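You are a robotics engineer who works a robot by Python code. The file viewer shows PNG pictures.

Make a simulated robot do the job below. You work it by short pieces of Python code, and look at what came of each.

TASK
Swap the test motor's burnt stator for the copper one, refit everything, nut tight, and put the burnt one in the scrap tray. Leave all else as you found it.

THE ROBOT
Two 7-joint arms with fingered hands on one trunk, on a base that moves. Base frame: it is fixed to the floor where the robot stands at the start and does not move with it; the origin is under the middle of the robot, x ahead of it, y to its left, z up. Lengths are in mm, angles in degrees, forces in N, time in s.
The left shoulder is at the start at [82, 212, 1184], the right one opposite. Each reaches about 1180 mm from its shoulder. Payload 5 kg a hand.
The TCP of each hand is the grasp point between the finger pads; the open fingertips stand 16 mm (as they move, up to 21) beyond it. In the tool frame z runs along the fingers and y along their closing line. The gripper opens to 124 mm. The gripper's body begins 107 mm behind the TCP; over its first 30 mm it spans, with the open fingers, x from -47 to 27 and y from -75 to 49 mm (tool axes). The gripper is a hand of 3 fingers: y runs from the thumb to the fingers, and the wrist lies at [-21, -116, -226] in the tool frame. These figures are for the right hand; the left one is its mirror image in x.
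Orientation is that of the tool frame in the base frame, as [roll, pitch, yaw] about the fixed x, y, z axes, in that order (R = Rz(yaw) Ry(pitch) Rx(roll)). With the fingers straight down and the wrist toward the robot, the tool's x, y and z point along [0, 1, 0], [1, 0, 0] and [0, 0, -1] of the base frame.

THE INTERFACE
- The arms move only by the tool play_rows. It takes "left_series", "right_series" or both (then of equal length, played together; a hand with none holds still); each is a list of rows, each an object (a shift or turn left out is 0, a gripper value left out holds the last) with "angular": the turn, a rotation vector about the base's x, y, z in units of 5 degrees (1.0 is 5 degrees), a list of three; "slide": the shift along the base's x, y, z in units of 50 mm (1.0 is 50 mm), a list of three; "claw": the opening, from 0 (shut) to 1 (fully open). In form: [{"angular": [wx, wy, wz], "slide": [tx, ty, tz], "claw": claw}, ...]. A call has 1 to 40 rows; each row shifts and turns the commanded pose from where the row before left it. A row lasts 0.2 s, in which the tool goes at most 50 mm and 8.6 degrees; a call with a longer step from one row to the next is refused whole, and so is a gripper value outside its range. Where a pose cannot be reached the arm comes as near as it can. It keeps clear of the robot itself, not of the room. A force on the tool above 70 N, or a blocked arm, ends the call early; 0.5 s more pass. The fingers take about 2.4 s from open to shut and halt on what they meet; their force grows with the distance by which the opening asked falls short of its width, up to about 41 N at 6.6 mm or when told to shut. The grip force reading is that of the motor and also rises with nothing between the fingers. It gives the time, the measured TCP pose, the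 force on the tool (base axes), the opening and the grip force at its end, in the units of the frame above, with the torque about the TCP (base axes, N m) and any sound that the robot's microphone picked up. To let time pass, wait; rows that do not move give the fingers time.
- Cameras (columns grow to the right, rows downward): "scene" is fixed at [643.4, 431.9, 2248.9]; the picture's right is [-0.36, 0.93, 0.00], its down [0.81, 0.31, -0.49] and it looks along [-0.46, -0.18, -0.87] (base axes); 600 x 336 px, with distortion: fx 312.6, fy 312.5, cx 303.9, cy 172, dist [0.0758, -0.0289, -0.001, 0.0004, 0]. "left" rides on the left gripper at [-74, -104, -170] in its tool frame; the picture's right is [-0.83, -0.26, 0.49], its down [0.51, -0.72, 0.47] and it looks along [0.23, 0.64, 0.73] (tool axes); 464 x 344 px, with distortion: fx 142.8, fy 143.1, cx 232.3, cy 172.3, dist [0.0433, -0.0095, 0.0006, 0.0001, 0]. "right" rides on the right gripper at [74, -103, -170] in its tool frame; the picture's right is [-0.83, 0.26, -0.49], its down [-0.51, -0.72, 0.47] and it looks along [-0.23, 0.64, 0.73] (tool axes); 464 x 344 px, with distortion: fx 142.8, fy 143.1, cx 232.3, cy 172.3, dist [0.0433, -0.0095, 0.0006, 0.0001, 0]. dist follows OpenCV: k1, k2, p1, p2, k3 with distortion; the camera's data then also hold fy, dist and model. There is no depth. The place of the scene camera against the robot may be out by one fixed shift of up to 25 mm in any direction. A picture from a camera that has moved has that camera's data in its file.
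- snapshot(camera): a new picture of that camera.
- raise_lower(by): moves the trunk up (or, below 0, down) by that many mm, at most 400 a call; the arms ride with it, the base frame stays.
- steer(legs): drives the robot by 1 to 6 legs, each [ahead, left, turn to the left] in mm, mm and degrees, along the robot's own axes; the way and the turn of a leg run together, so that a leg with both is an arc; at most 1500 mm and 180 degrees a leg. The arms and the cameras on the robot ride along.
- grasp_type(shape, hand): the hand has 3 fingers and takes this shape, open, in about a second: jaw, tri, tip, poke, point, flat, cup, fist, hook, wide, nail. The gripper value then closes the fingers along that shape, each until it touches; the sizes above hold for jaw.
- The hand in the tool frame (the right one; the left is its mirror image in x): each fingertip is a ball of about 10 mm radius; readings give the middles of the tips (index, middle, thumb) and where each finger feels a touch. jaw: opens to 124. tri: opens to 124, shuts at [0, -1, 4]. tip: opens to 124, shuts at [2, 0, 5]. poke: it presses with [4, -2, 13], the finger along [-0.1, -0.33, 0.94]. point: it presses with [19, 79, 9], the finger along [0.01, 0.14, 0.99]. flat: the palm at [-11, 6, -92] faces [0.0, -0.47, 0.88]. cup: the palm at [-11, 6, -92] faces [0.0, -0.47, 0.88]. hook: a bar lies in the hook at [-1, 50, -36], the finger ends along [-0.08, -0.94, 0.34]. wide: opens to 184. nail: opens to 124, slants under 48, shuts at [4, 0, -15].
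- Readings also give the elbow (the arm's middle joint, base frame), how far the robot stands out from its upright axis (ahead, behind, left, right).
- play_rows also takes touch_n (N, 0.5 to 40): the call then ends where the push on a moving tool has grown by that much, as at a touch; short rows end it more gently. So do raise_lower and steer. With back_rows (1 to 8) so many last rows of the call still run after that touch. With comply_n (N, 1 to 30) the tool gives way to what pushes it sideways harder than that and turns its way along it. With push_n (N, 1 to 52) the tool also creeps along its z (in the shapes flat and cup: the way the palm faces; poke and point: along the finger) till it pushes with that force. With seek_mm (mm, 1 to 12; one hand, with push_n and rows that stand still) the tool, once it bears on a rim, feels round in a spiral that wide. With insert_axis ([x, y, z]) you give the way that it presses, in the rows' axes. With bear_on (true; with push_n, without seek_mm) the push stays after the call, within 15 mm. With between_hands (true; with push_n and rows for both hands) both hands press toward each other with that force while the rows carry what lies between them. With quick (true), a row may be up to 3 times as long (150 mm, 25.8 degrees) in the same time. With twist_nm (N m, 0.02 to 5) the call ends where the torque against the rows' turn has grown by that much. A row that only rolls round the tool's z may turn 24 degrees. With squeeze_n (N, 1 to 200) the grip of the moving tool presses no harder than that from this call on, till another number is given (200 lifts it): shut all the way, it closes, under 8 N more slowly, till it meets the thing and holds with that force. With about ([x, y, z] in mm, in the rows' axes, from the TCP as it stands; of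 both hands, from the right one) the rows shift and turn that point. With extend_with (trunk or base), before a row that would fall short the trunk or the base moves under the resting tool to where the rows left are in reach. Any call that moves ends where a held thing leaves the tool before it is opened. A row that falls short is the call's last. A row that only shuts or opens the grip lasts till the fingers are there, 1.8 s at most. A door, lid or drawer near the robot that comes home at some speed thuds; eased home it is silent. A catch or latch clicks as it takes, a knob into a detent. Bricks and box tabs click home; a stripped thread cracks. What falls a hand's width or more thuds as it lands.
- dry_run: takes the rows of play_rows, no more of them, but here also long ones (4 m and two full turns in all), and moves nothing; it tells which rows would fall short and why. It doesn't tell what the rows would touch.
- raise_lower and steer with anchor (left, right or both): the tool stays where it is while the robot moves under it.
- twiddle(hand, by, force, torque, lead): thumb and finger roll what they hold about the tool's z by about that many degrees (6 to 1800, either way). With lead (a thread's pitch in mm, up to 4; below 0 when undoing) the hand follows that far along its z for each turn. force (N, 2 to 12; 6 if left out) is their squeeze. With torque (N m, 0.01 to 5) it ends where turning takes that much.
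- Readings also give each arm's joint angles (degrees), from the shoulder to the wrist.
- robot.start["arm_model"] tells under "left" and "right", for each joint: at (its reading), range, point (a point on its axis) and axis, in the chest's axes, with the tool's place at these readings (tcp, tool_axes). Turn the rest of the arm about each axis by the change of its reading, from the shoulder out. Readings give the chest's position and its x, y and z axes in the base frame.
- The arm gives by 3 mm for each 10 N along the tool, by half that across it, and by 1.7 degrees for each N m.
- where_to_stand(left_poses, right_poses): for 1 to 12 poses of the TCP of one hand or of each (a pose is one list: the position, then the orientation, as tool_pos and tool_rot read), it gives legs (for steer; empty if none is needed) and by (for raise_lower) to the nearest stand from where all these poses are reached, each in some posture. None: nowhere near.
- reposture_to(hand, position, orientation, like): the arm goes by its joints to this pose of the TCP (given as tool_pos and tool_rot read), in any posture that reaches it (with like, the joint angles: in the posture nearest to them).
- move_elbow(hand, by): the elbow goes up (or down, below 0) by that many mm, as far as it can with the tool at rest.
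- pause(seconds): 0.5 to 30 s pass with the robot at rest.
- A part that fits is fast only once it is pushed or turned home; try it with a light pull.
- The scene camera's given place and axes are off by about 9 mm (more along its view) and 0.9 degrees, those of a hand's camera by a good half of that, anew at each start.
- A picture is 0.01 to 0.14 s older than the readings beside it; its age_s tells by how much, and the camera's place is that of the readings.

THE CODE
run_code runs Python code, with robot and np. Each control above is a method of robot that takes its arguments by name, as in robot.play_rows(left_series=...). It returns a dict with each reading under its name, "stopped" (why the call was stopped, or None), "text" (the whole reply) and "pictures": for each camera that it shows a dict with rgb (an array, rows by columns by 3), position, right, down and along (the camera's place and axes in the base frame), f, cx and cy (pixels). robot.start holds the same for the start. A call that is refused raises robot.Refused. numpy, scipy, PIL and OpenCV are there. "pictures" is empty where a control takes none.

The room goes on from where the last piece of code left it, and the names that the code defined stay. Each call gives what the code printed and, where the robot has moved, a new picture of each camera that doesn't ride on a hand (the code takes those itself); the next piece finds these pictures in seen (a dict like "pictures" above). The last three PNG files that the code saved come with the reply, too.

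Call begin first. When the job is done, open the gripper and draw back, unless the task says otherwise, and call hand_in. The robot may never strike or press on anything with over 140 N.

Request:
begin()

```text
The code runs in /workdir/runs/start0.
time_s: 0.0
left_tool_pos: [669.0, -37.3, 971.2]
left_tool_rot: [-179.9, 0.0, 90.0]
left_contact_force: [0.0, 0.1, 0.4]
left_torque: [-0.03, -0.02, -0.02]
left_finger_gap: 123.7
left_grasp_force: 0.1
left_shape: jaw
left_fingertips: [[-8.5, 71.2, 4.4], [16.1, 71.7, 4.7], [-0.5, -72.2, 1.4]]
left_joint angles: [86.2, 18.4, -50.3, 120.1, 28.5, -115.2, 60.8]
left_elbow: [472.9, 335.6, 939.0]
right_tool_pos: [436.4, -495.8, 989.6]
right_tool_rot: [179.8, -0.1, 90.0]
right_contact_force: [0.1, 0.0, 0.1]
right_torque: [-0.02, -0.04, -0.02]
right_finger_gap: 123.5
right_grasp_force: 0.1
right_shape: jaw
right_fingertips: [[8.8, 70.9, 3.5], [-15.5, 71.1, 4.3], [-0.5, -71.6, 2.2]]
right_joint angles: [41.8, 144.4, -47.0, 139.3, 36.5, -3.1, 87.2]
right_elbow: [37.9, -512.8, 1558.1]
trunk travel left (down, up): [-378.0, 185.0]
robot x, y, heading: [1.3, -0.9, -0.2]
stands out: [764.0, 277.0, 423.0, 607.0]
chest position: [65.9, 0.2, 1194.8]
chest axes: [[0.8569, 0.0, -0.5154], [0.0, 1.0, 0.0], [0.5154, 0.0, 0.8569]]
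at 0 s; pictures: scene
```

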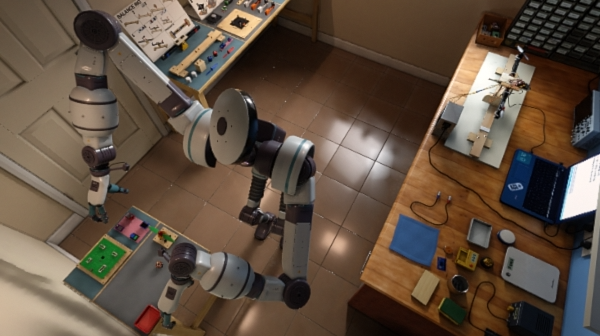

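```python
from PIL import Image
import cv2, json
def save(p,name,s=2):
    im=Image.fromarray(p['rgb']); im=im.resize((im.width*s,im.height*s),Image.LANCZOS); im.save(name)
print(robot.start.keys())
print({k:v for k,v in robot.start['pictures']['scene'].items() if k!='rgb'})
print(robot.start['arm_model'])
save(robot.start['pictures']['scene'],'scene.png',3)
for c in ['left','right']:
    r=robot.snapshot(camera=c)
    print(r['text'])
    p=r['pictures'][c]
    print({k:v for k,v in p.items() if k!='rgb'})
    save(p,c+'.png',3)
```

```text
dict_keys(['stopped', 'text', 'time_s', 'left_tool_pos', 'left_tool_rot', 'left_contact_force', 'left_torque', 'left_finger_gap', 'left_grasp_force', 'left_shape', 'left_fingertips', 'left_joint angles', 'left_elbow', 'right_tool_pos', 'right_tool_rot', 'right_contact_force', 'right_torque', 'right_finger_gap', 'right_grasp_force', 'right_shape', 'right_fingertips', 'right_joint angles', 'right_elbow', 'trunk travel left (down, up)', 'robot x, y, heading', 'stands out', 'chest position', 'chest axes', 'pictures', 'arm_model'])
{'position': array([ 643.4,  431.9, 2248.9]), 'right': array([-0.3592,  0.9333,  0.    ]), 'down': array([ 0.8112,  0.3122, -0.4946]), 'along': array([-0.4616, -0.1776, -0.8691]), 'f': 312.6, 'cx': 303.9, 'cy': 172.0, 'fy': 312.5, 'dist': array([ 0.0758, -0.0289, -0.001 ,  0.0004,  0.    ]), 'model': 'radial', 'age_s': 0.077}
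{'left': {'at': [86.24, 18.4, -50.27, 120.09, 28.51, -115.17, 60.75], 'range': [[-66.0, 170.0], [-23.0, 147.0], [-147.0, 147.0], [2.0, 144.0], [-164.0, 164.0], [-115.0, 115.0], [-172.0, 172.0]], 'point': [[20.0, 127.9, 0.0], [20.0, 211.7, 0.0], [155.9, 257.0, -8.9], [483.2, 336.5, -7.4], [485.4, 221.6, 82.3], [416.6, -15.5, 253.2], [467.6, -15.5, 232.6]], 'axis': [[0.0, -1.0, 0.0], [0.0655, 0.0, 0.9979], [-0.9468, -0.3156, 0.0622], [0.1509, -0.6064, -0.7807], [0.2289, 0.7897, -0.5692], [-0.3265, -0.4886, -0.8091], [-0.9273, 0.0, 0.3742]], 'slides': [False, False, False, False, False, False, False], 'tcp': [632.1, -36.9, 119.6], 'tool_axes': [[0.0, 1.0, 0.0], [0.857, 0.0, 0.5154], [0.5154, 0.0, -0.857]]}, 'right': {'at': [41.79, 144.41, -47.0, 139.31, 36.54, -3.09, 87.23], 'range': [[-66.0, 170.0], [-23.0, 147.0], [-147.0, 147.0], [2.0, 144.0], [-164.0, 164.0], [-115.0, 115.0], [-172.0, 172.0]], 'point': [[20.0, -128.0, 0.0], [20.0, -211.7, 0.0], [-57.8, -295.3, 87.0], [-210.8, -511.5, 294.9], [-70.9, -533.8, 260.6], [207.6, -517.7, 149.4], [258.6, -517.7, 128.9]], 'axis': [[0.0, -1.0, 0.0], [-0.7456, 0.0, -0.6664], [-0.5419, -0.5821, 0.6062], [0.2807, 0.5546, 0.7834], [0.9274, 0.0536, -0.3702], [0.3728, -0.0489, 0.9266], [0.9277, -0.0002, -0.3732]], 'slides': [False, False, False, False, False, False, False], 'tcp': [423.2, -496.4, 16.0], 'tool_axes': [[0.0004, 1.0, 0.0004], [0.8564, -0.0005, 0.5163], [0.5163, 0.0001, -0.8564]]}}
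taken
{'position': array([ 564.1, -109.8, 1140.4]), 'right': array([-0.2626, -0.8297, -0.4926]), 'down': array([-0.7216,  0.5078, -0.4706]), 'along': array([ 0.6406,  0.2319, -0.732 ]), 'f': 142.8, 'cx': 232.3, 'cy': 172.3, 'fy': 143.1, 'dist': array([ 0.0433, -0.0095,  0.0006,  0.0001,  0.    ]), 'model': 'radial', 'age_s': 0.025}
taken
{'position': array([ 332.3, -422.9, 1160.2]), 'right': array([ 0.2609, -0.8294,  0.494 ]), 'down': array([-0.7214, -0.5076, -0.4711]), 'along': array([ 0.6415, -0.2334, -0.7308]), 'f': 142.8, 'cx': 232.3, 'cy': 172.3, 'fy': 143.1, 'dist': array([ 0.0433, -0.0095,  0.0006,  0.0001,  0.    ]), 'model': 'radial', 'age_s': 0.049}
at 0 s; pictures: scene.png, left.png, right.png
```

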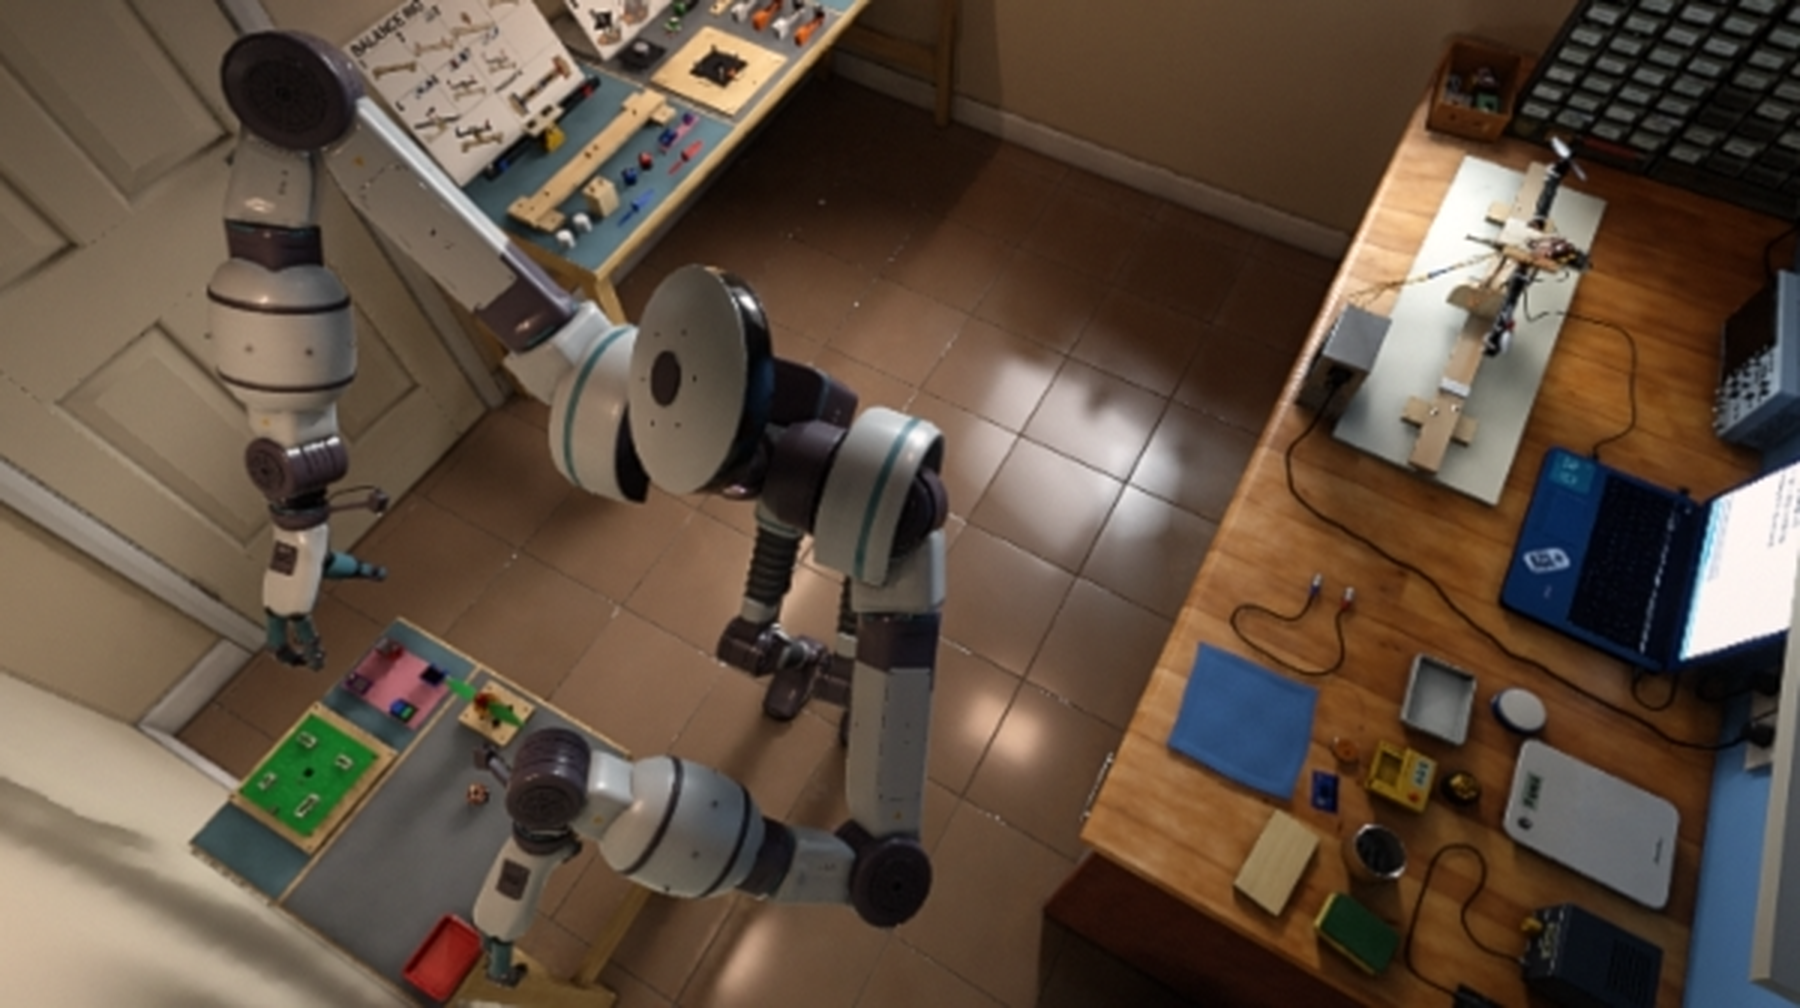

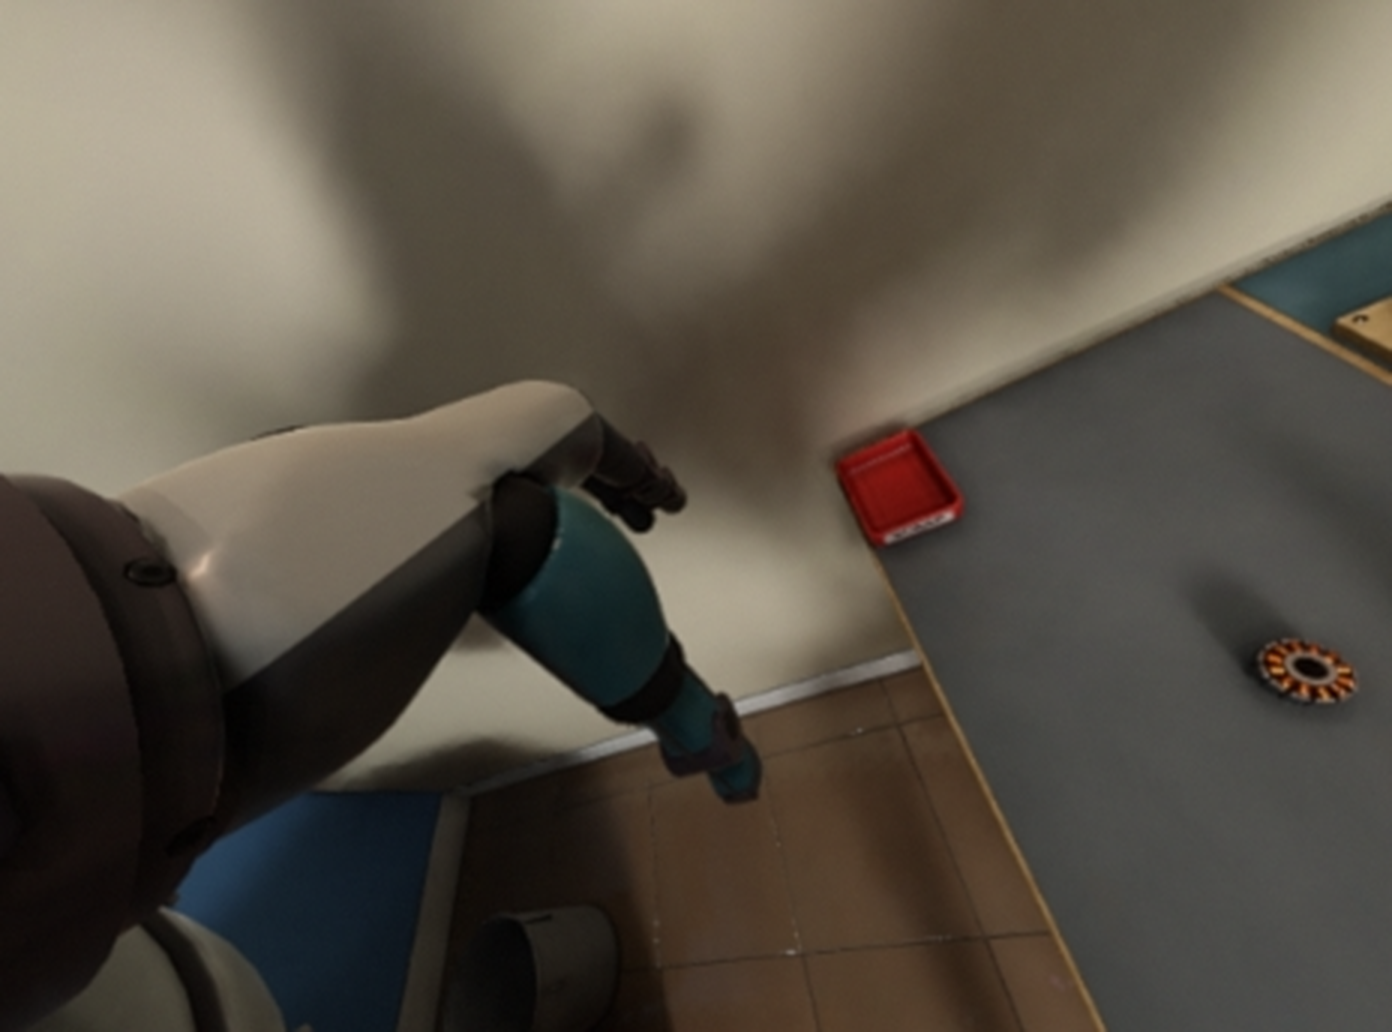

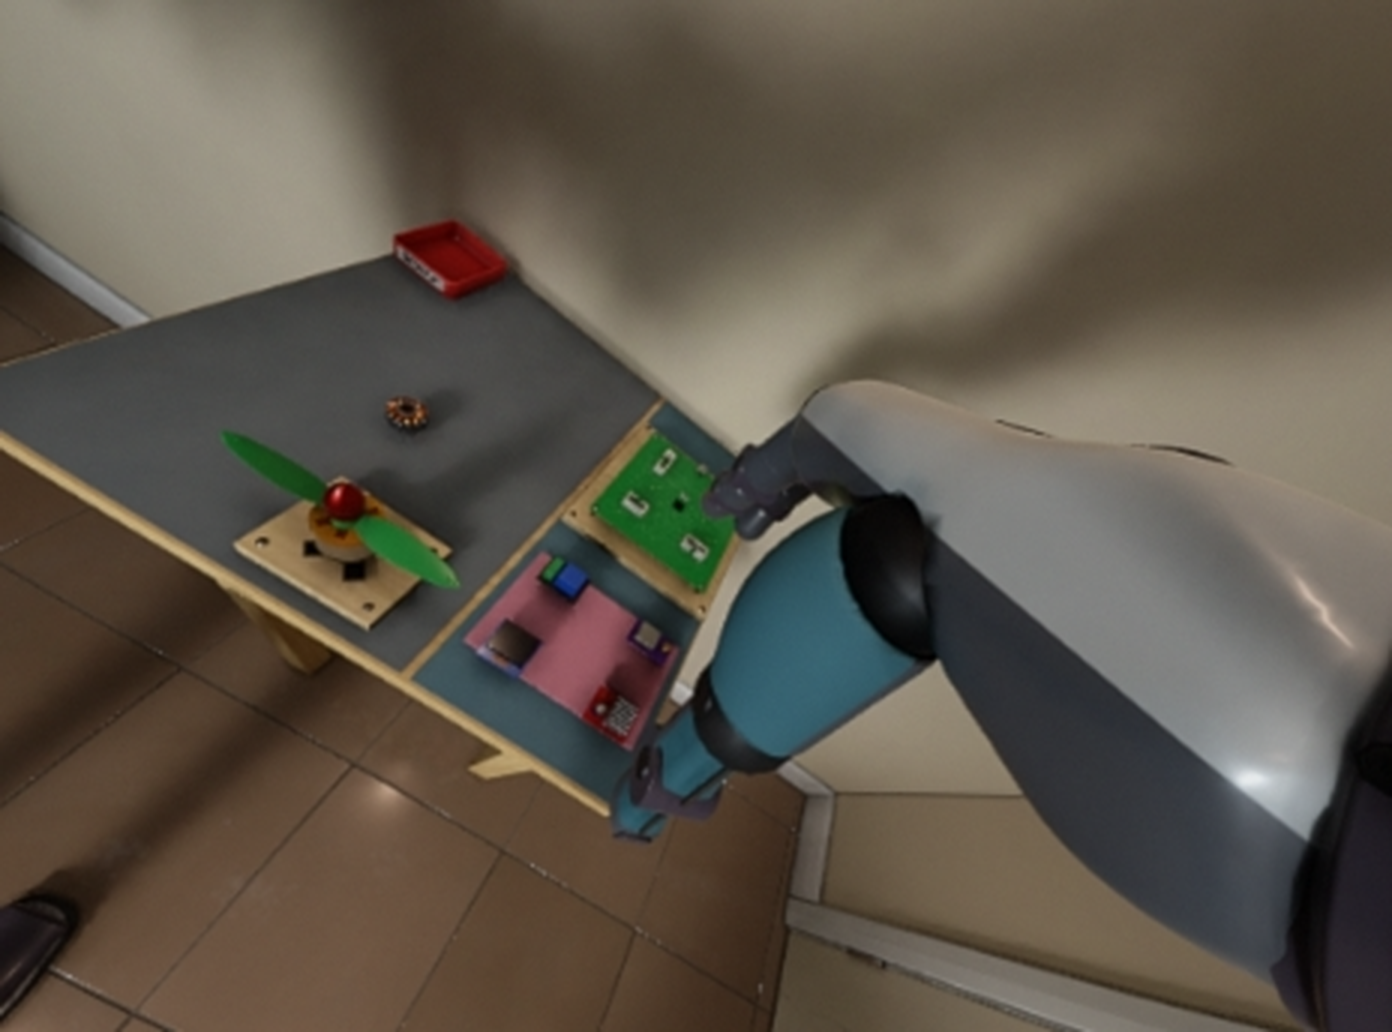

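```python
from scipy.spatial.transform import Rotation as Rot
def K(p): return np.array([[p['f'],0,p['cx']],[0,p['fy'],p['cy']],[0,0,1.]])
def ray(p,u,v):
    xy=cv2.undistortPointsIter(np.array([[[u,v]]],float),K(p),np.array(p['dist']),None,None,(3,100,1e-9))[0,0]
    d=xy[0]*p['right']+xy[1]*p['down']+p['along']
    return np.array(p['position'],float),d/np.linalg.norm(d)
def proj(p,X):
    X=np.atleast_2d(np.array(X,float))-p['position']
    c=np.stack([X@p['right'],X@p['down'],X@p['along']],1)
    uv,_=cv2.projectPoints(c,np.zeros(3),np.zeros(3),K(p),np.array(p['dist']))
    return uv[:,0,:]
def tri(obs):
    A=np.zeros((3,3));b=np.zeros(3);rs=[]
    for p,u,v in obs:
        o,d=ray(p,u,v);M=np.eye(3)-np.outer(d,d);A+=M;b+=M@o;rs.append((o,M))
    X=np.linalg.solve(A,b)
    return X,[round(float(np.linalg.norm(M@(X-o))),1) for o,M in rs]
def onz(p,u,v,z):
    o,d=ray(p,u,v);return o+d*(z-o[2])/d[2]
def snap(c):
    return robot.snapshot(camera=c)['pictures'][c]
def crop(p,name,u0,v0,u1,v1,s=8,grid=10,gam=1.0):
    from PIL import ImageDraw
    a=p['rgb'][v0:v1,u0:u1]
    if gam!=1: a=(255*(a/255.)**gam).astype(np.uint8)
    im=Image.fromarray(a).resize(((u1-u0)*s,(v1-v0)*s),Image.BICUBIC)
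    d=ImageDraw.Draw(im)
    if grid:
        for u in range((u0//grid+1)*grid,u1,grid):
            x=(u-u0+.5)*s; d.line([x,0,x,8],fill='yellow'); d.text((x+2,8),str(u),fill='yellow')
        for v in range((v0//grid+1)*grid,v1,grid):
            y=(v-v0+.5)*s; d.line([0,y,8,y],fill='yellow'); d.text((10,y-5),str(v),fill='yellow')
    im.save(name)
S0=robot.start['pictures']['scene'];L0=snap('left');R0=snap('right')
f=lambda x:(x+.5)/3-.5
print('stator',tri([(S0,f(478),f(793)),(L0,f(1308),f(667)),(R0,f(407),f(409))]))
print('stator',tri([(L0,f(1308),f(667)),(R0,f(407),f(409))]))
print('tray',tri([(S0,f(443),f(958)),(L0,f(900),f(483)),(R0,f(450),f(255))]))
print('nut',tri([(S0,f(483),f(702)),(R0,f(344),f(499))]))
crop(R0,'a.png',60,125,170,220,10)
crop(S0,'b.png',110,195,220,290,10)
```

```text
stator (array([ 562.43475197, -268.10967481,  832.20131363]), [16.6, 17.0, 4.2])
stator (array([ 571.91187986, -260.41178487,  814.62233534]), [2.3, 2.3])
tray (array([ 750.3687078 , -183.95752492,  839.49333786]), [13.2, 10.1, 6.7])
nut (array([ 442.97624754, -317.32984772,  901.31311707]), [3.0, 3.0])
at 0 s; pictures: a.png, b.png
```

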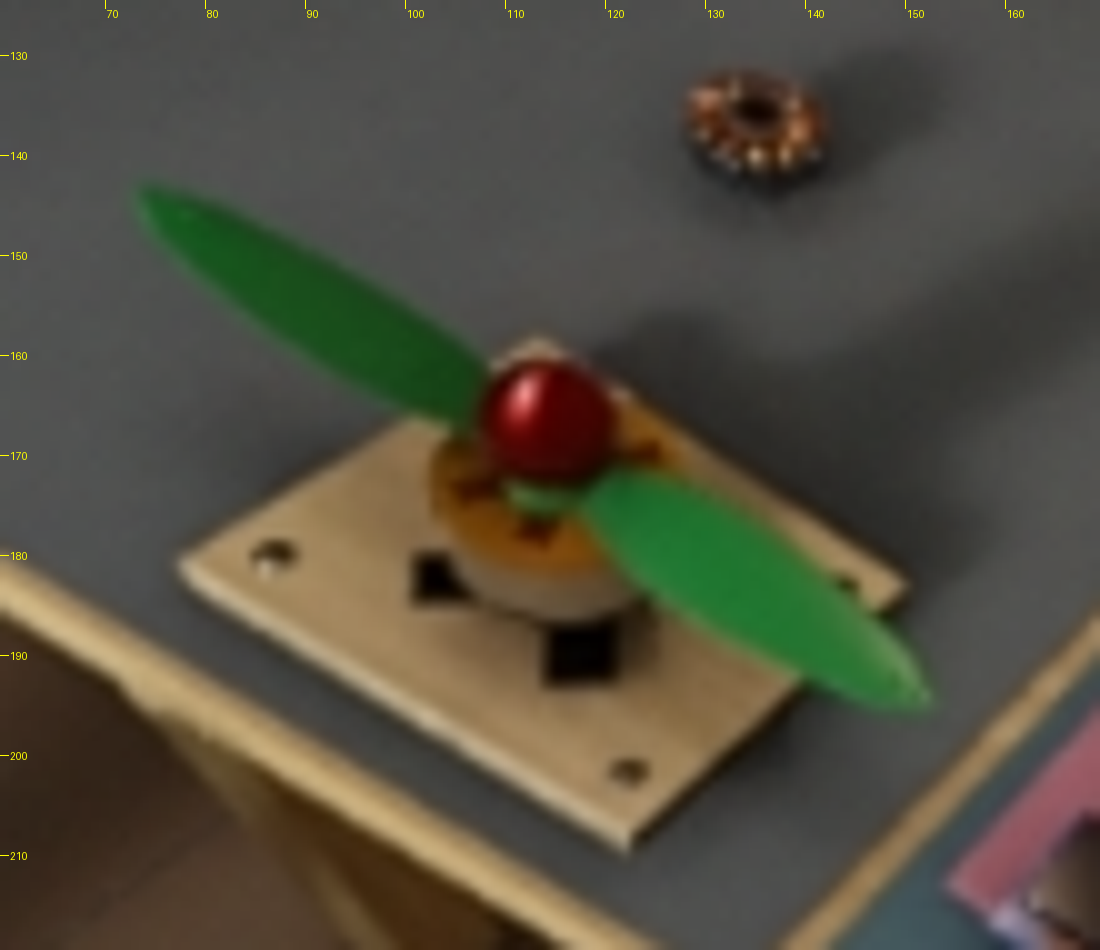

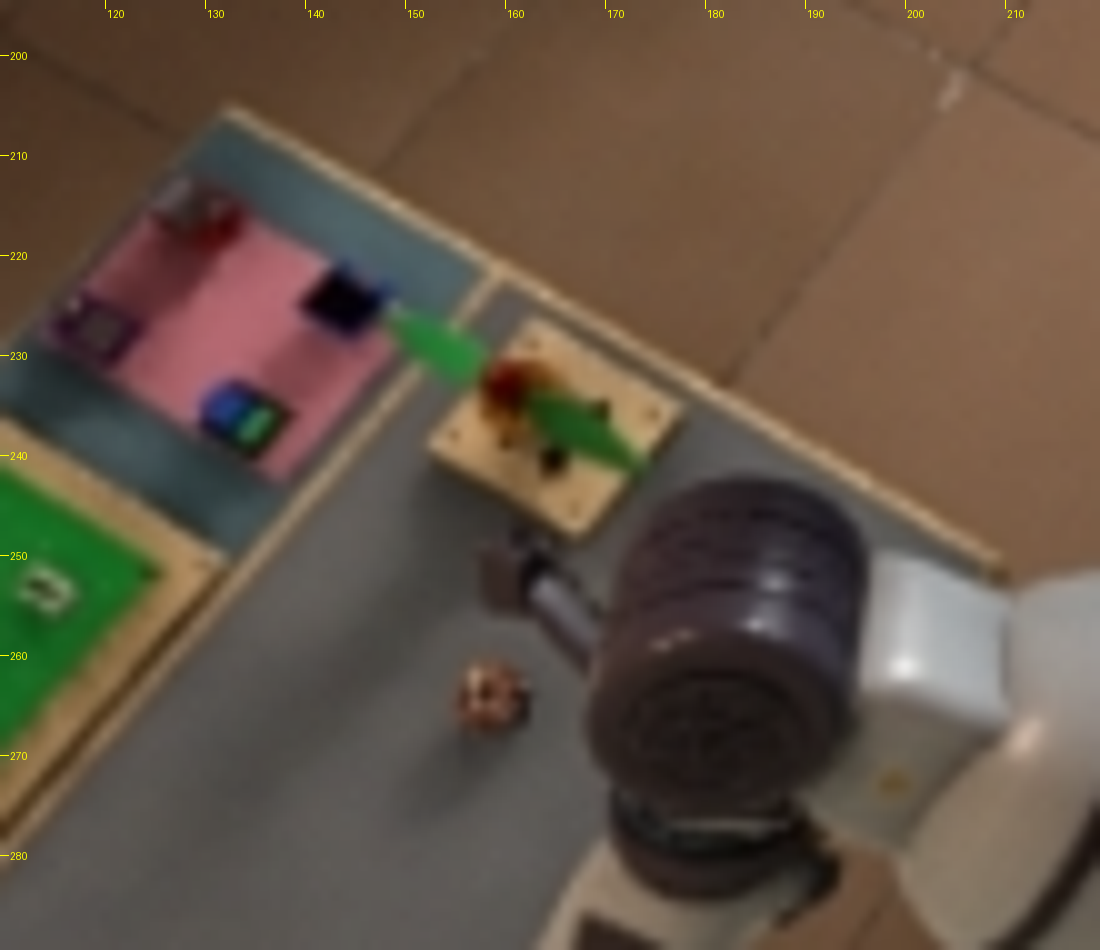

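```python
ST={'r':robot.start}
def upd(r):
    if 'left_tool_pos' in r: ST['r']=r
    return r
def pose(h):
    r=ST['r']; return np.array(r[h+'_tool_pos'],float),Rot.from_euler('xyz',r[h+'_tool_rot'],degrees=True)
RD=Rot.from_matrix(np.array([[0,1,0],[1,0,0],[0,0,-1.]]).T)
def Rz(a): return Rot.from_euler('z',a,degrees=True)
def Rx(a): return Rot.from_euler('x',a,degrees=True)
def Ry(a): return Rot.from_euler('y',a,degrees=True)
def mkrows(p0,R0_,p1,R1,step=35,astep=7,claw=None,n=None):
    d=np.array(p1,float)-p0; rv=(R1*R0_.inv()).as_rotvec(degrees=True)
    if n is None: n=int(max(1,np.ceil(np.linalg.norm(d)/step),np.ceil(np.linalg.norm(rv)/astep)))
    row={'slide':(d/n/50).tolist(),'angular':(rv/n/5).tolist()}
    if claw is not None: row['claw']=claw
    return [dict(row) for _ in range(n)]
def show(r,h):
    print('t',r.get('time_s'),h,'pos',r[h+'_tool_pos'],'rot',r[h+'_tool_rot'],'F',r[h+'_contact_force'],'T',r[h+'_torque'],'gap',r[h+'_finger_gap'],'gf',r[h+'_grasp_force'],'stop',r['stopped'])
def play(h,rows,quiet=False,**kw):
    r=upd(robot.play_rows(**{h+'_series':rows},**kw))
    if not quiet: show(r,h)
    return r
def mv(h,p=None,R=None,step=35,astep=7,claw=None,quiet=False,**kw):
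    p0,R0_=pose(h)
    if p is None:p=p0
    if R is None:R=R0_
    rows=mkrows(p0,R0_,p,R,step,astep,claw)
    for i in range(0,len(rows),40):
        r=play(h,rows[i:i+40],quiet,**kw)
        if r['stopped']: break
    return r
def dry(h,p,R):
    p0,R0_=pose(h)
    r=robot.dry_run(**{h+'_series':mkrows(p0,R0_,p,R)}); return r['text']
V={}
def view(name,c):
    p=snap(c); p['tp'],p['tR']=pose(c) if c!='scene' else (None,None); p['cam']=c; V[name]=p; return p
R0['tp'],R0['tR']=pose('right');R0['cam']='right';L0['tp'],L0['tR']=pose('left');L0['cam']='left';V['R0']=R0;V['L0']=L0
print(dry('right',[450,-400,980],RD))
r=mv('right',[450,-400,980],RD)
print(r['text'])
save(view('R1','right'),'a.png',3)
```

```text
right hand would fall short: row 2, 3 (row 2: joint 4 at its end (1 is at the shoulder); short by 12.0 mm and 0.0 degrees; the last pose is in reach with the trunk moved by 100.0 mm; with extend_with the robot looks for a place from which the rows are in reach)
right fingertips at the last pose, as now bent (base frame): [[520.0, -392.0, 976.0], [520.0, -417.0, 975.0], [377.0, -401.0, 979.0]]
t 0.9 right pos [444.7, -445.9, 985.0] rot [179.9, 0.0, 89.9] F [-0.2, 0.4, -0.3] T [0.03, 0.02, 0.0] gap 123.5 gf 0.1 stop None
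time_s: 0.9
left_tool_pos: [669.1, -37.3, 971.2]
left_tool_rot: [-179.9, 0.0, 90.0]
left_contact_force: [-0.1, 0.9, 0.5]
left_torque: [-0.01, -0.01, 0.03]
left_finger_gap: 123.7
left_grasp_force: 0.1
left_shape: jaw
left_fingertips: [[-8.5, 71.2, 4.4], [16.1, 71.7, 4.7], [-0.5, -72.2, 1.4]]
left_joint angles: [86.3, 18.4, -50.3, 120.1, 28.5, -115.2, 60.7]
left_elbow: [476.1, 334.9, 937.5]
right_tool_pos: [444.7, -445.9, 985.0]
right_tool_rot: [179.9, 0.0, 89.9]
right_contact_force: [-0.2, 0.4, -0.3]
right_torque: [0.03, 0.02, 0.0]
right_finger_gap: 123.5
right_grasp_force: 0.1
right_shape: jaw
right_fingertips: [[8.8, 70.9, 3.5], [-15.5, 71.1, 4.3], [-0.5, -71.6, 2.2]]
right_joint angles: [40.9, 142.1, -40.3, 143.9, 38.8, -11.4, 89.1]
right_elbow: [46.9, -520.3, 1547.5]
right hand out of reach, approached as far as the arm can: row 2 (row 2: joint 4 at its end (1 is at the shoulder); short by 12.0 mm and 0.0 degrees)
right joints allow a turn about the tool's z of: [0.0, -270.0]
trunk travel left (down, up): [-378.0, 185.0]
robot x, y, heading: [1.3, -0.9, -0.2]
stands out: [764.0, 277.0, 423.0, 616.0]
chest position: [66.0, 0.2, 1194.8]
chest axes: [[0.8569, 0.0, -0.5155], [0.0, 1.0, 0.0], [0.5155, 0.0, 0.8569]]
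at 1 s; pictures: scene, a.png
```

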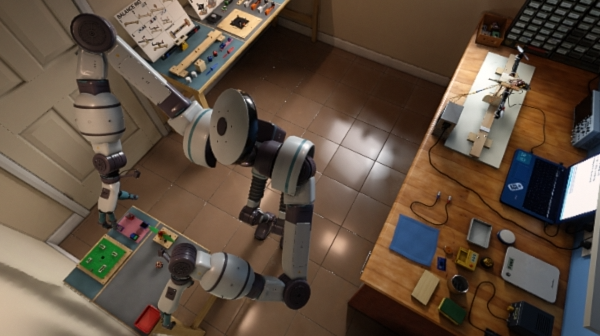

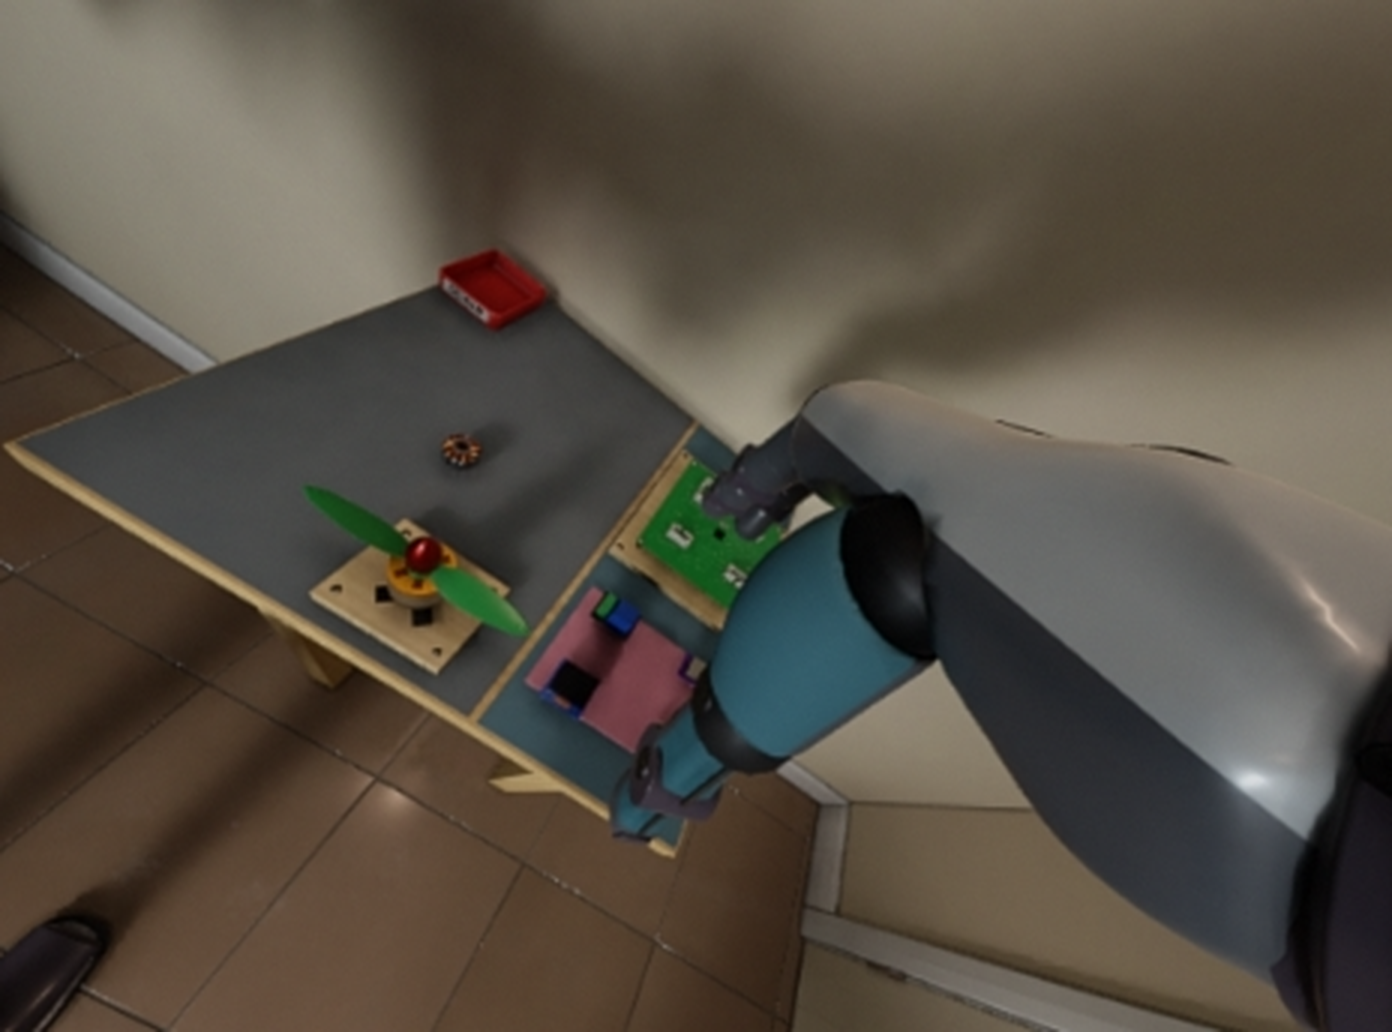

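```python
for nm,(u,v,z) in dict(door1=(510,395,0),door2=(300,590,0),corner=(215,680,0),bench2corner=(600,275,800),bench2b=(860,5,800),bench2c=(470,185,800),leg=(943,125,0),wallback=(1340,255,0),wb1=(1085,835,800),wb2=(1425,100,800),tabA=(400,618,800),tabB=(630,752,800),tabC=(190,848,800),foot1=(740,650,50),foot2=(780,715,30)).items():
    print(nm,onz(S0,f(u),f(v),z).round())
R1=V['R1']
for nm,(u,v) in dict(c1=(8,445),c2=(672,855),c3=(697,425),c4=(475,720),tray=(497,325)).items():
    print(nm,onz(R1,f(u),f(v),800).round())
AM=robot.start['arm_model']
def fk(h,q,full=False):
    m=AM[h];T=np.eye(4);pts=[]
    for i in range(7):
        a=np.array(m['axis'][i]);a=a/np.linalg.norm(a);p=np.array(m['point'][i])
        pts.append(T[:3,:3]@p+T[:3,3])
        R=Rot.from_rotvec(a*np.radians(q[i]-m['at'][i])).as_matrix()
        Ti=np.eye(4);Ti[:3,:3]=R;Ti[:3,3]=p-R@p;T=T@Ti
    P=T[:3,:3]@np.array(m['tcp'])+T[:3,3];R=T[:3,:3]@np.array(m['tool_axes']).T
    return (P,R,np.array(pts)) if full else (P,R)
def chest():
    r=ST['r'];return np.array(r['chest position']),np.array(r['chest axes']).T
cp,cR=chest()
for h in ['left','right']:
    P,R,pts=fk(h,ST['r'][h+'_joint angles'],True);print(cp+cR@P,(cR@R).round(2),(cp+pts@cR.T).round())
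print(robot.where_to_stand(right_poses=[[445,-315,900,180,0,90],[445,-315,990,180,0,90],[570,-260,810,180,0,90],[750,-180,860,180,0,90]])['text'])
```

```text
door1 [ -510. -1279.     0.]
door2 [  220. -1424.     0.]
corner [  489. -1452.     0.]
bench2corner [-429. -669.  800.]
bench2b [-1455.  -517.   800.]
bench2c [ -553. -1056.   800.]
leg [-2088.  -504.     0.]
wallback [-1944.   904.     0.]
wb1 [287. 568. 800.]
wb2 [-1570.   835.   800.]
tabA [ 356. -582.  800.]
tabB [ 420. -121.  800.]
tabC [ 758. -636.  800.]
foot1 [ -15. -282.   50.]
foot2 [  95. -123.   30.]
c1 [431. -85. 800.]
c2 [ 363. -549.  800.]
c3 [ 788. -437.  800.]
c4 [ 392. -381.  800.]
tray [ 738. -191.  800.]
[669.3321413  -36.63483541 971.85838788] [[ 0.  1.  0.]
 [ 1. -0.  0.]
 [ 0.  0. -1.]] [[  83.  128. 1184.]
 [  83.  212. 1184.]
 [ 195.  257. 1107.]
 [ 476.  337.  940.]
 [ 524.  222. 1016.]
 [ 553.  -15. 1197.]
 [ 586.  -15. 1153.]]
[ 445.90461839 -444.29866332  985.04815612] [[ 0.  1. -0.]
 [ 1. -0. -0.]
 [-0. -0. -1.]] [[  83. -128. 1184.]
 [  83. -212. 1184.]
 [  64. -300. 1296.]
 [  48. -524. 1547.]
 [ 152. -524. 1445.]
 [ 330. -465. 1211.]
 [ 363. -465. 1167.]]
legs: [[-75.0, 75.0, 0.0]]
by: 0.0
at 1 s; pictures: scene
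```

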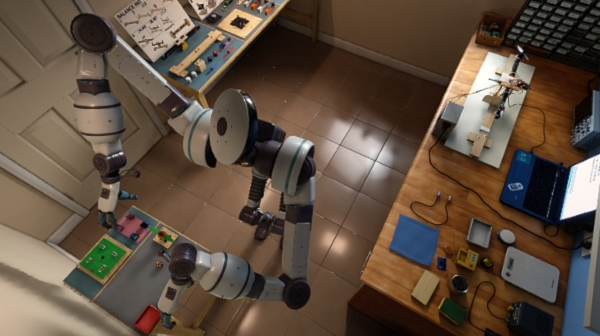

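```python
from scipy.optimize import least_squares
def ik(h,P,R,cp,cR,q0,wm=0.02):
    rng=np.array(AM[h]['range']);mid=rng.mean(1);half=(rng[:,1]-rng[:,0])/2
    Pc=cR.T@(np.array(P)-cp);Rc=cR.T@R.as_matrix()
    def res(q):
        p,r=fk(h,q)
        return np.r_[p-Pc,Rot.from_matrix(r@Rc.T).as_rotvec(degrees=True)*3,((q-mid)/half)**3*wm*50]
    s=least_squares(res,np.clip(q0,rng[:,0]+1,rng[:,1]-1),bounds=(rng[:,0],rng[:,1]),max_nfev=60)
    q=s.x;return q,np.linalg.norm(s.fun[:6]),np.min(np.minimum(q-rng[:,0],rng[:,1]-q))
def Rside(az,tilt):
    # left hand; fingers point along heading az (deg), tilted down by tilt; tool x down-ish
    a=np.radians(az);t=np.radians(tilt)
    z=np.array([np.cos(a)*np.cos(t),np.sin(a)*np.cos(t),-np.sin(t)]);y=np.array([-np.sin(a),np.cos(a),0]);x=np.cross(y,z)
    return Rot.from_matrix(np.array([x,y,z]).T)
cp,cR=chest()
qr=np.array(ST['r']['right_joint angles']);ql=np.array(ST['r']['left_joint angles'])
for dx,dy in [(-120,0),(-120,-150),(-180,-150),(-150,-280)]:
    c=cp+[dx,dy,0];print('base',dx,dy)
    for P,R in [([445,-315,830],RD),([445,-315,980],RD),([445,-315,890],Rz(45)*RD),([570,-260,810],RD),([750,-180,860],Rz(20)*RD)]:
        q,e,m=ik('right',P,R,c,cR,qr);print('  R',P,q.round(),round(e,1),round(m))
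    for az,t in [(-90,20),(-60,15)]:
        q,e,m=ik('left',[445,-315,845],Rside(az,t),c,cR,np.array([30,30,0,90,0,0,0.]));print('  L',az,q.round(),round(e,1),round(m))
```

```text
base -120 0
  R [445, -315, 830] [-18. 110.  22. 137.  35. -51.  86.] 0.0 7
  R [445, -315, 980] [  8. 106.  21. 139.  62. -58.  69.] 0.0 5
  R [445, -315, 890] [  4. 134.  -7. 128.   7.   3.  94.] 0.0 13
  R [570, -260, 810] [-36. 125.  40. 121.  41. -48.  90.] 0.0 22
  R [750, -180, 860] [-46. 139.  58.  92.  74. -35.  43.] 0.0 8
  L -90 [ 50.  11. -56. 115.   5. -43.  96.] 0.0 29
  L -60 [ 33.  -3. -55. 114. -44. -51. 120.] 0.0 20
base -120 -150
  R [445, -315, 830] [-39. 129.  45. 139.  35. -66. 105.] 0.0 5
  R [445, -315, 980] [-21. 125.  52. 142.  59. -68.  93.] 0.0 2
  R [445, -315, 890] [-24. 120.  39. 134.  63. -32.  40.] 0.0 10
  R [570, -260, 810] [-47. 139.  56. 121.  42. -61.  98.] 0.0 8
  R [750, -180, 860] [-66. 147.  88.  90.  58. -56.  47.] 1.3 0
  L -90 [ 41.  23. -42. 125.  24. -41.  80.] 0.0 19
  L -60 [ 25.   8. -43. 128. -29. -45. 109.] 0.0 16
base -180 -150
  R [445, -315, 830] [-40. 130.  48. 131.  39. -61. 100.] 0.0 13
  R [445, -315, 980] [-25. 127.  54. 134.  60. -65.  88.] 0.0 10
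  R [445, -315, 890] [-28. 124.  43. 126.  71. -30.  32.] 0.0 18
  R [570, -260, 810] [-49. 141.  58. 112.  46. -58.  92.] 0.0 6
  R [750, -180, 860] [-66. 147.  87.  84.  59. -46.  43.] 26.1 0
  L -90 [ 48.  23. -42. 118.  29. -38.  79.] 0.0 26
  L -60 [ 33.   8. -41. 122. -25. -46. 110.] 0.0 22
base -150 -280
  R [445, -315, 830] [-50. 144.  61. 132.  41. -76. 109.] 0.0 3
  R [445, -315, 980] [-35. 142.  68. 134.  61. -77. 102.] 0.0 5
  R [445, -315, 890] [-39. 135.  58. 130.  56. -41.  56.] 0.0 12
  R [570, -260, 810] [-66. 147.  79. 112.  41. -73.  90.] 11.5 0
  R [750, -180, 860] [-66. 147.  84.  94.  47. -37.  62.] 84.6 0
  L -90 [ 37.  34. -30. 125.  47. -36.  66.] 0.0 19
  L -60 [ 21.  15. -26. 132.  -7. -40.  97.] 0.0 12
at 1 s; pictures: none, as the robot has not moved
```

```python
r=upd(robot.steer(legs=[[-140,0,0]]));print(r['text'])
view('R2','right');view('L2','left')
r=upd(robot.raise_lower(by=100));print(r['text'])
view('R3','right');view('L3','left')
save(V['R3'],'a.png',2);save(V['L3'],'b.png',2)
```

```text
time_s: 2.9
left_tool_pos: [530.8, -37.2, 970.0]
left_tool_rot: [-179.9, 0.0, 90.0]
left_contact_force: [1.6, 0.6, 0.0]
left_torque: [-0.02, 0.01, -0.02]
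left_finger_gap: 123.7
left_grasp_force: 0.1
left_shape: jaw
left_fingertips: [[-8.5, 71.2, 4.4], [16.1, 71.7, 4.7], [-0.5, -72.2, 1.4]]
left_joint angles: [86.2, 18.4, -50.3, 120.1, 28.5, -115.2, 60.8]
left_elbow: [337.2, 335.9, 940.0]
right_tool_pos: [306.0, -442.2, 983.7]
right_tool_rot: [-179.8, 0.0, 90.1]
right_contact_force: [-0.5, 0.0, -0.1]
right_torque: [-0.01, -0.02, -0.03]
right_finger_gap: 123.9
right_grasp_force: 0.0
right_shape: jaw
right_fingertips: [[8.8, 70.9, 3.5], [-15.5, 71.1, 4.3], [-0.5, -71.6, 2.2]]
right_joint angles: [40.9, 142.1, -40.3, 143.9, 38.8, -11.3, 89.1]
right_elbow: [-92.1, -522.1, 1548.4]
trunk travel left (down, up): [-378.0, 185.0]
robot x, y, heading: [-138.2, -0.7, 0.1]
stands out: [765.0, 277.0, 423.0, 616.0]
chest position: [-71.6, 0.3, 1193.4]
chest axes: [[0.8565, -0.0001, -0.5161], [0.0002, 1.0, 0.0001], [0.5161, -0.0001, 0.8565]]
time_s: 4.6
left_tool_pos: [529.6, -37.4, 1069.5]
left_tool_rot: [-179.8, 0.1, 89.8]
left_contact_force: [-0.1, 0.2, 0.0]
left_torque: [0.02, -0.02, -0.01]
left_finger_gap: 123.7
left_grasp_force: 0.0
left_shape: jaw
left_fingertips: [[-8.5, 71.2, 4.4], [16.1, 71.7, 4.7], [-0.5, -72.2, 1.4]]
left_joint angles: [73.7, 14.8, -45.2, 116.8, 22.9, -114.9, 53.5]
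left_elbow: [303.2, 308.9, 1014.9]
right_tool_pos: [306.2, -444.2, 1083.0]
right_tool_rot: [-179.9, -0.2, 89.8]
right_contact_force: [0.4, 0.7, -0.7]
right_torque: [-0.04, 0.04, 0.02]
right_finger_gap: 123.9
right_grasp_force: 0.0
right_shape: jaw
right_fingertips: [[8.8, 70.9, 3.5], [-15.5, 71.1, 4.3], [-0.5, -71.6, 2.2]]
right_joint angles: [37.3, 132.2, -37.9, 141.7, 60.4, -20.9, 65.4]
right_elbow: [-133.6, -582.6, 1590.9]
trunk travel left (down, up): [-478.0, 85.0]
robot x, y, heading: [-138.3, -0.8, 0.1]
stands out: [764.0, 260.0, 393.0, 674.0]
chest position: [-98.1, -0.8, 1297.2]
chest axes: [[0.924, 0.0, -0.3824], [0.0002, 1.0, 0.0006], [0.3824, -0.0007, 0.924]]
at 5 s; pictures: scene, a.png, b.png
```

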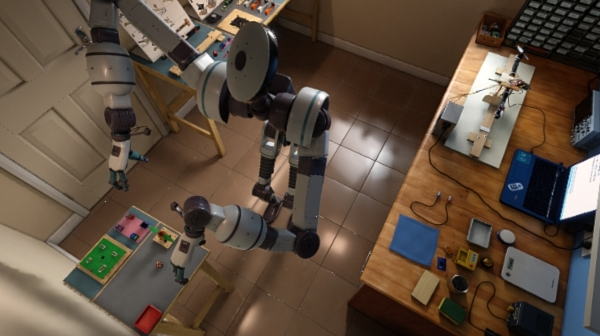

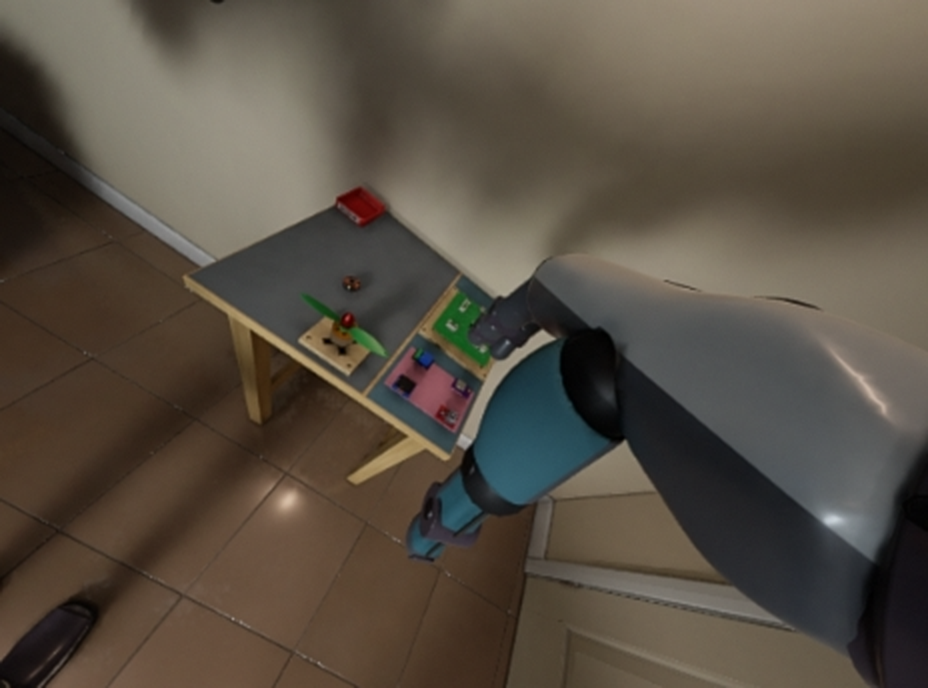

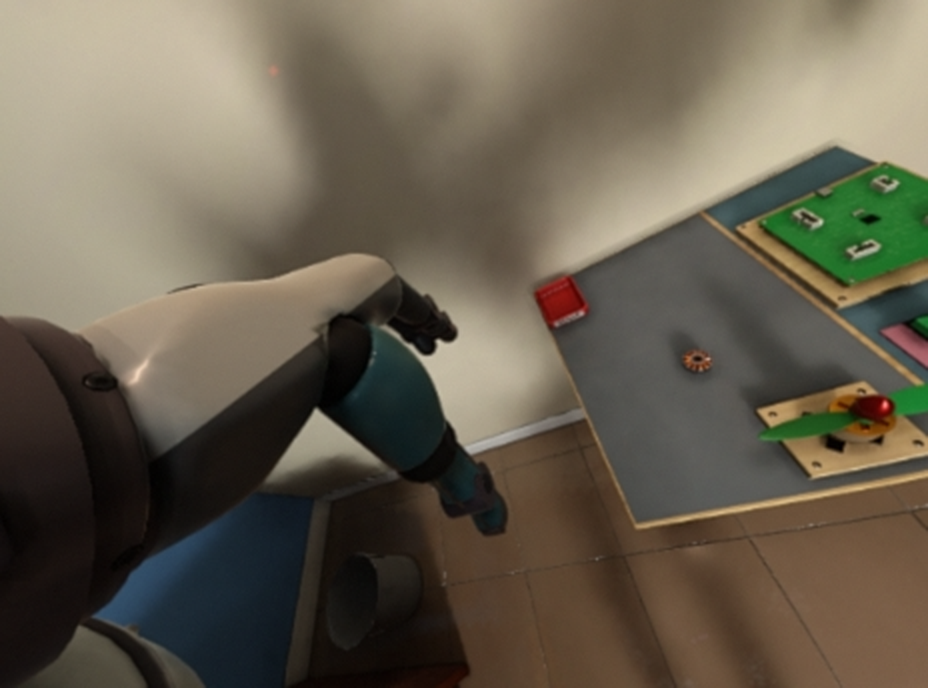

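```python
for nm,P,R in [('R4',[480,-350,960],RD),('R5',[470,-300,960],Rz(45)*RD),('R6',[440,-280,960],Rz(85)*RD)]:
    t=dry('right',P,R);print(t)
    if 'fall short' in t: continue
    r=mv('right',P,R);print(r['right_joint angles'],r['right_elbow'])
    save(view(nm,'right'),nm+'.png',3)
```

```text
every row is in reach
right fingertips at the last pose, as now bent (base frame): [[551.0, -340.0, 957.0], [551.0, -365.0, 956.0], [408.0, -350.0, 959.0]]
t 7.2 right pos [481.0, -348.5, 959.6] rot [-179.9, 0.0, 90.0] F [0.2, -1.0, 0.2] T [0.04, 0.01, 0.02] gap 123.9 gf 0.1 stop None
[-20.1, 119.1, 16.8, 125.9, 43.8, -39.0, 84.5] [109.4, -626.3, 1440.2]
every row is in reach
right fingertips at the last pose, as now bent (base frame): [[512.0, -244.0, 958.0], [530.0, -262.0, 957.0], [418.0, -352.0, 960.0]]
t 9.5 right pos [468.5, -299.7, 962.3] rot [179.9, 0.1, 135.1] F [-0.6, 0.3, -0.4] T [-0.01, -0.03, 0.02] gap 123.9 gf 0.0 stop None
[-16.7, 138.2, 1.5, 119.6, 47.7, 5.1, 56.4] [172.6, -531.7, 1545.5]
every row is in reach
right fingertips at the last pose, as now bent (base frame): [[437.0, -210.0, 955.0], [462.0, -212.0, 954.0], [433.0, -353.0, 958.0]]
t 11.2 right pos [439.5, -281.5, 959.4] rot [-179.9, 0.2, 175.0] F [0.1, 0.3, -0.6] T [0.0, -0.03, -0.02] gap 123.9 gf 0.0 stop None
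[-20.7, 141.6, 4.2, 112.6, 9.6, 31.0, 63.9] [206.6, -507.8, 1535.4]
at 11 s; pictures: scene, R4.png, R5.png, R6.png
```

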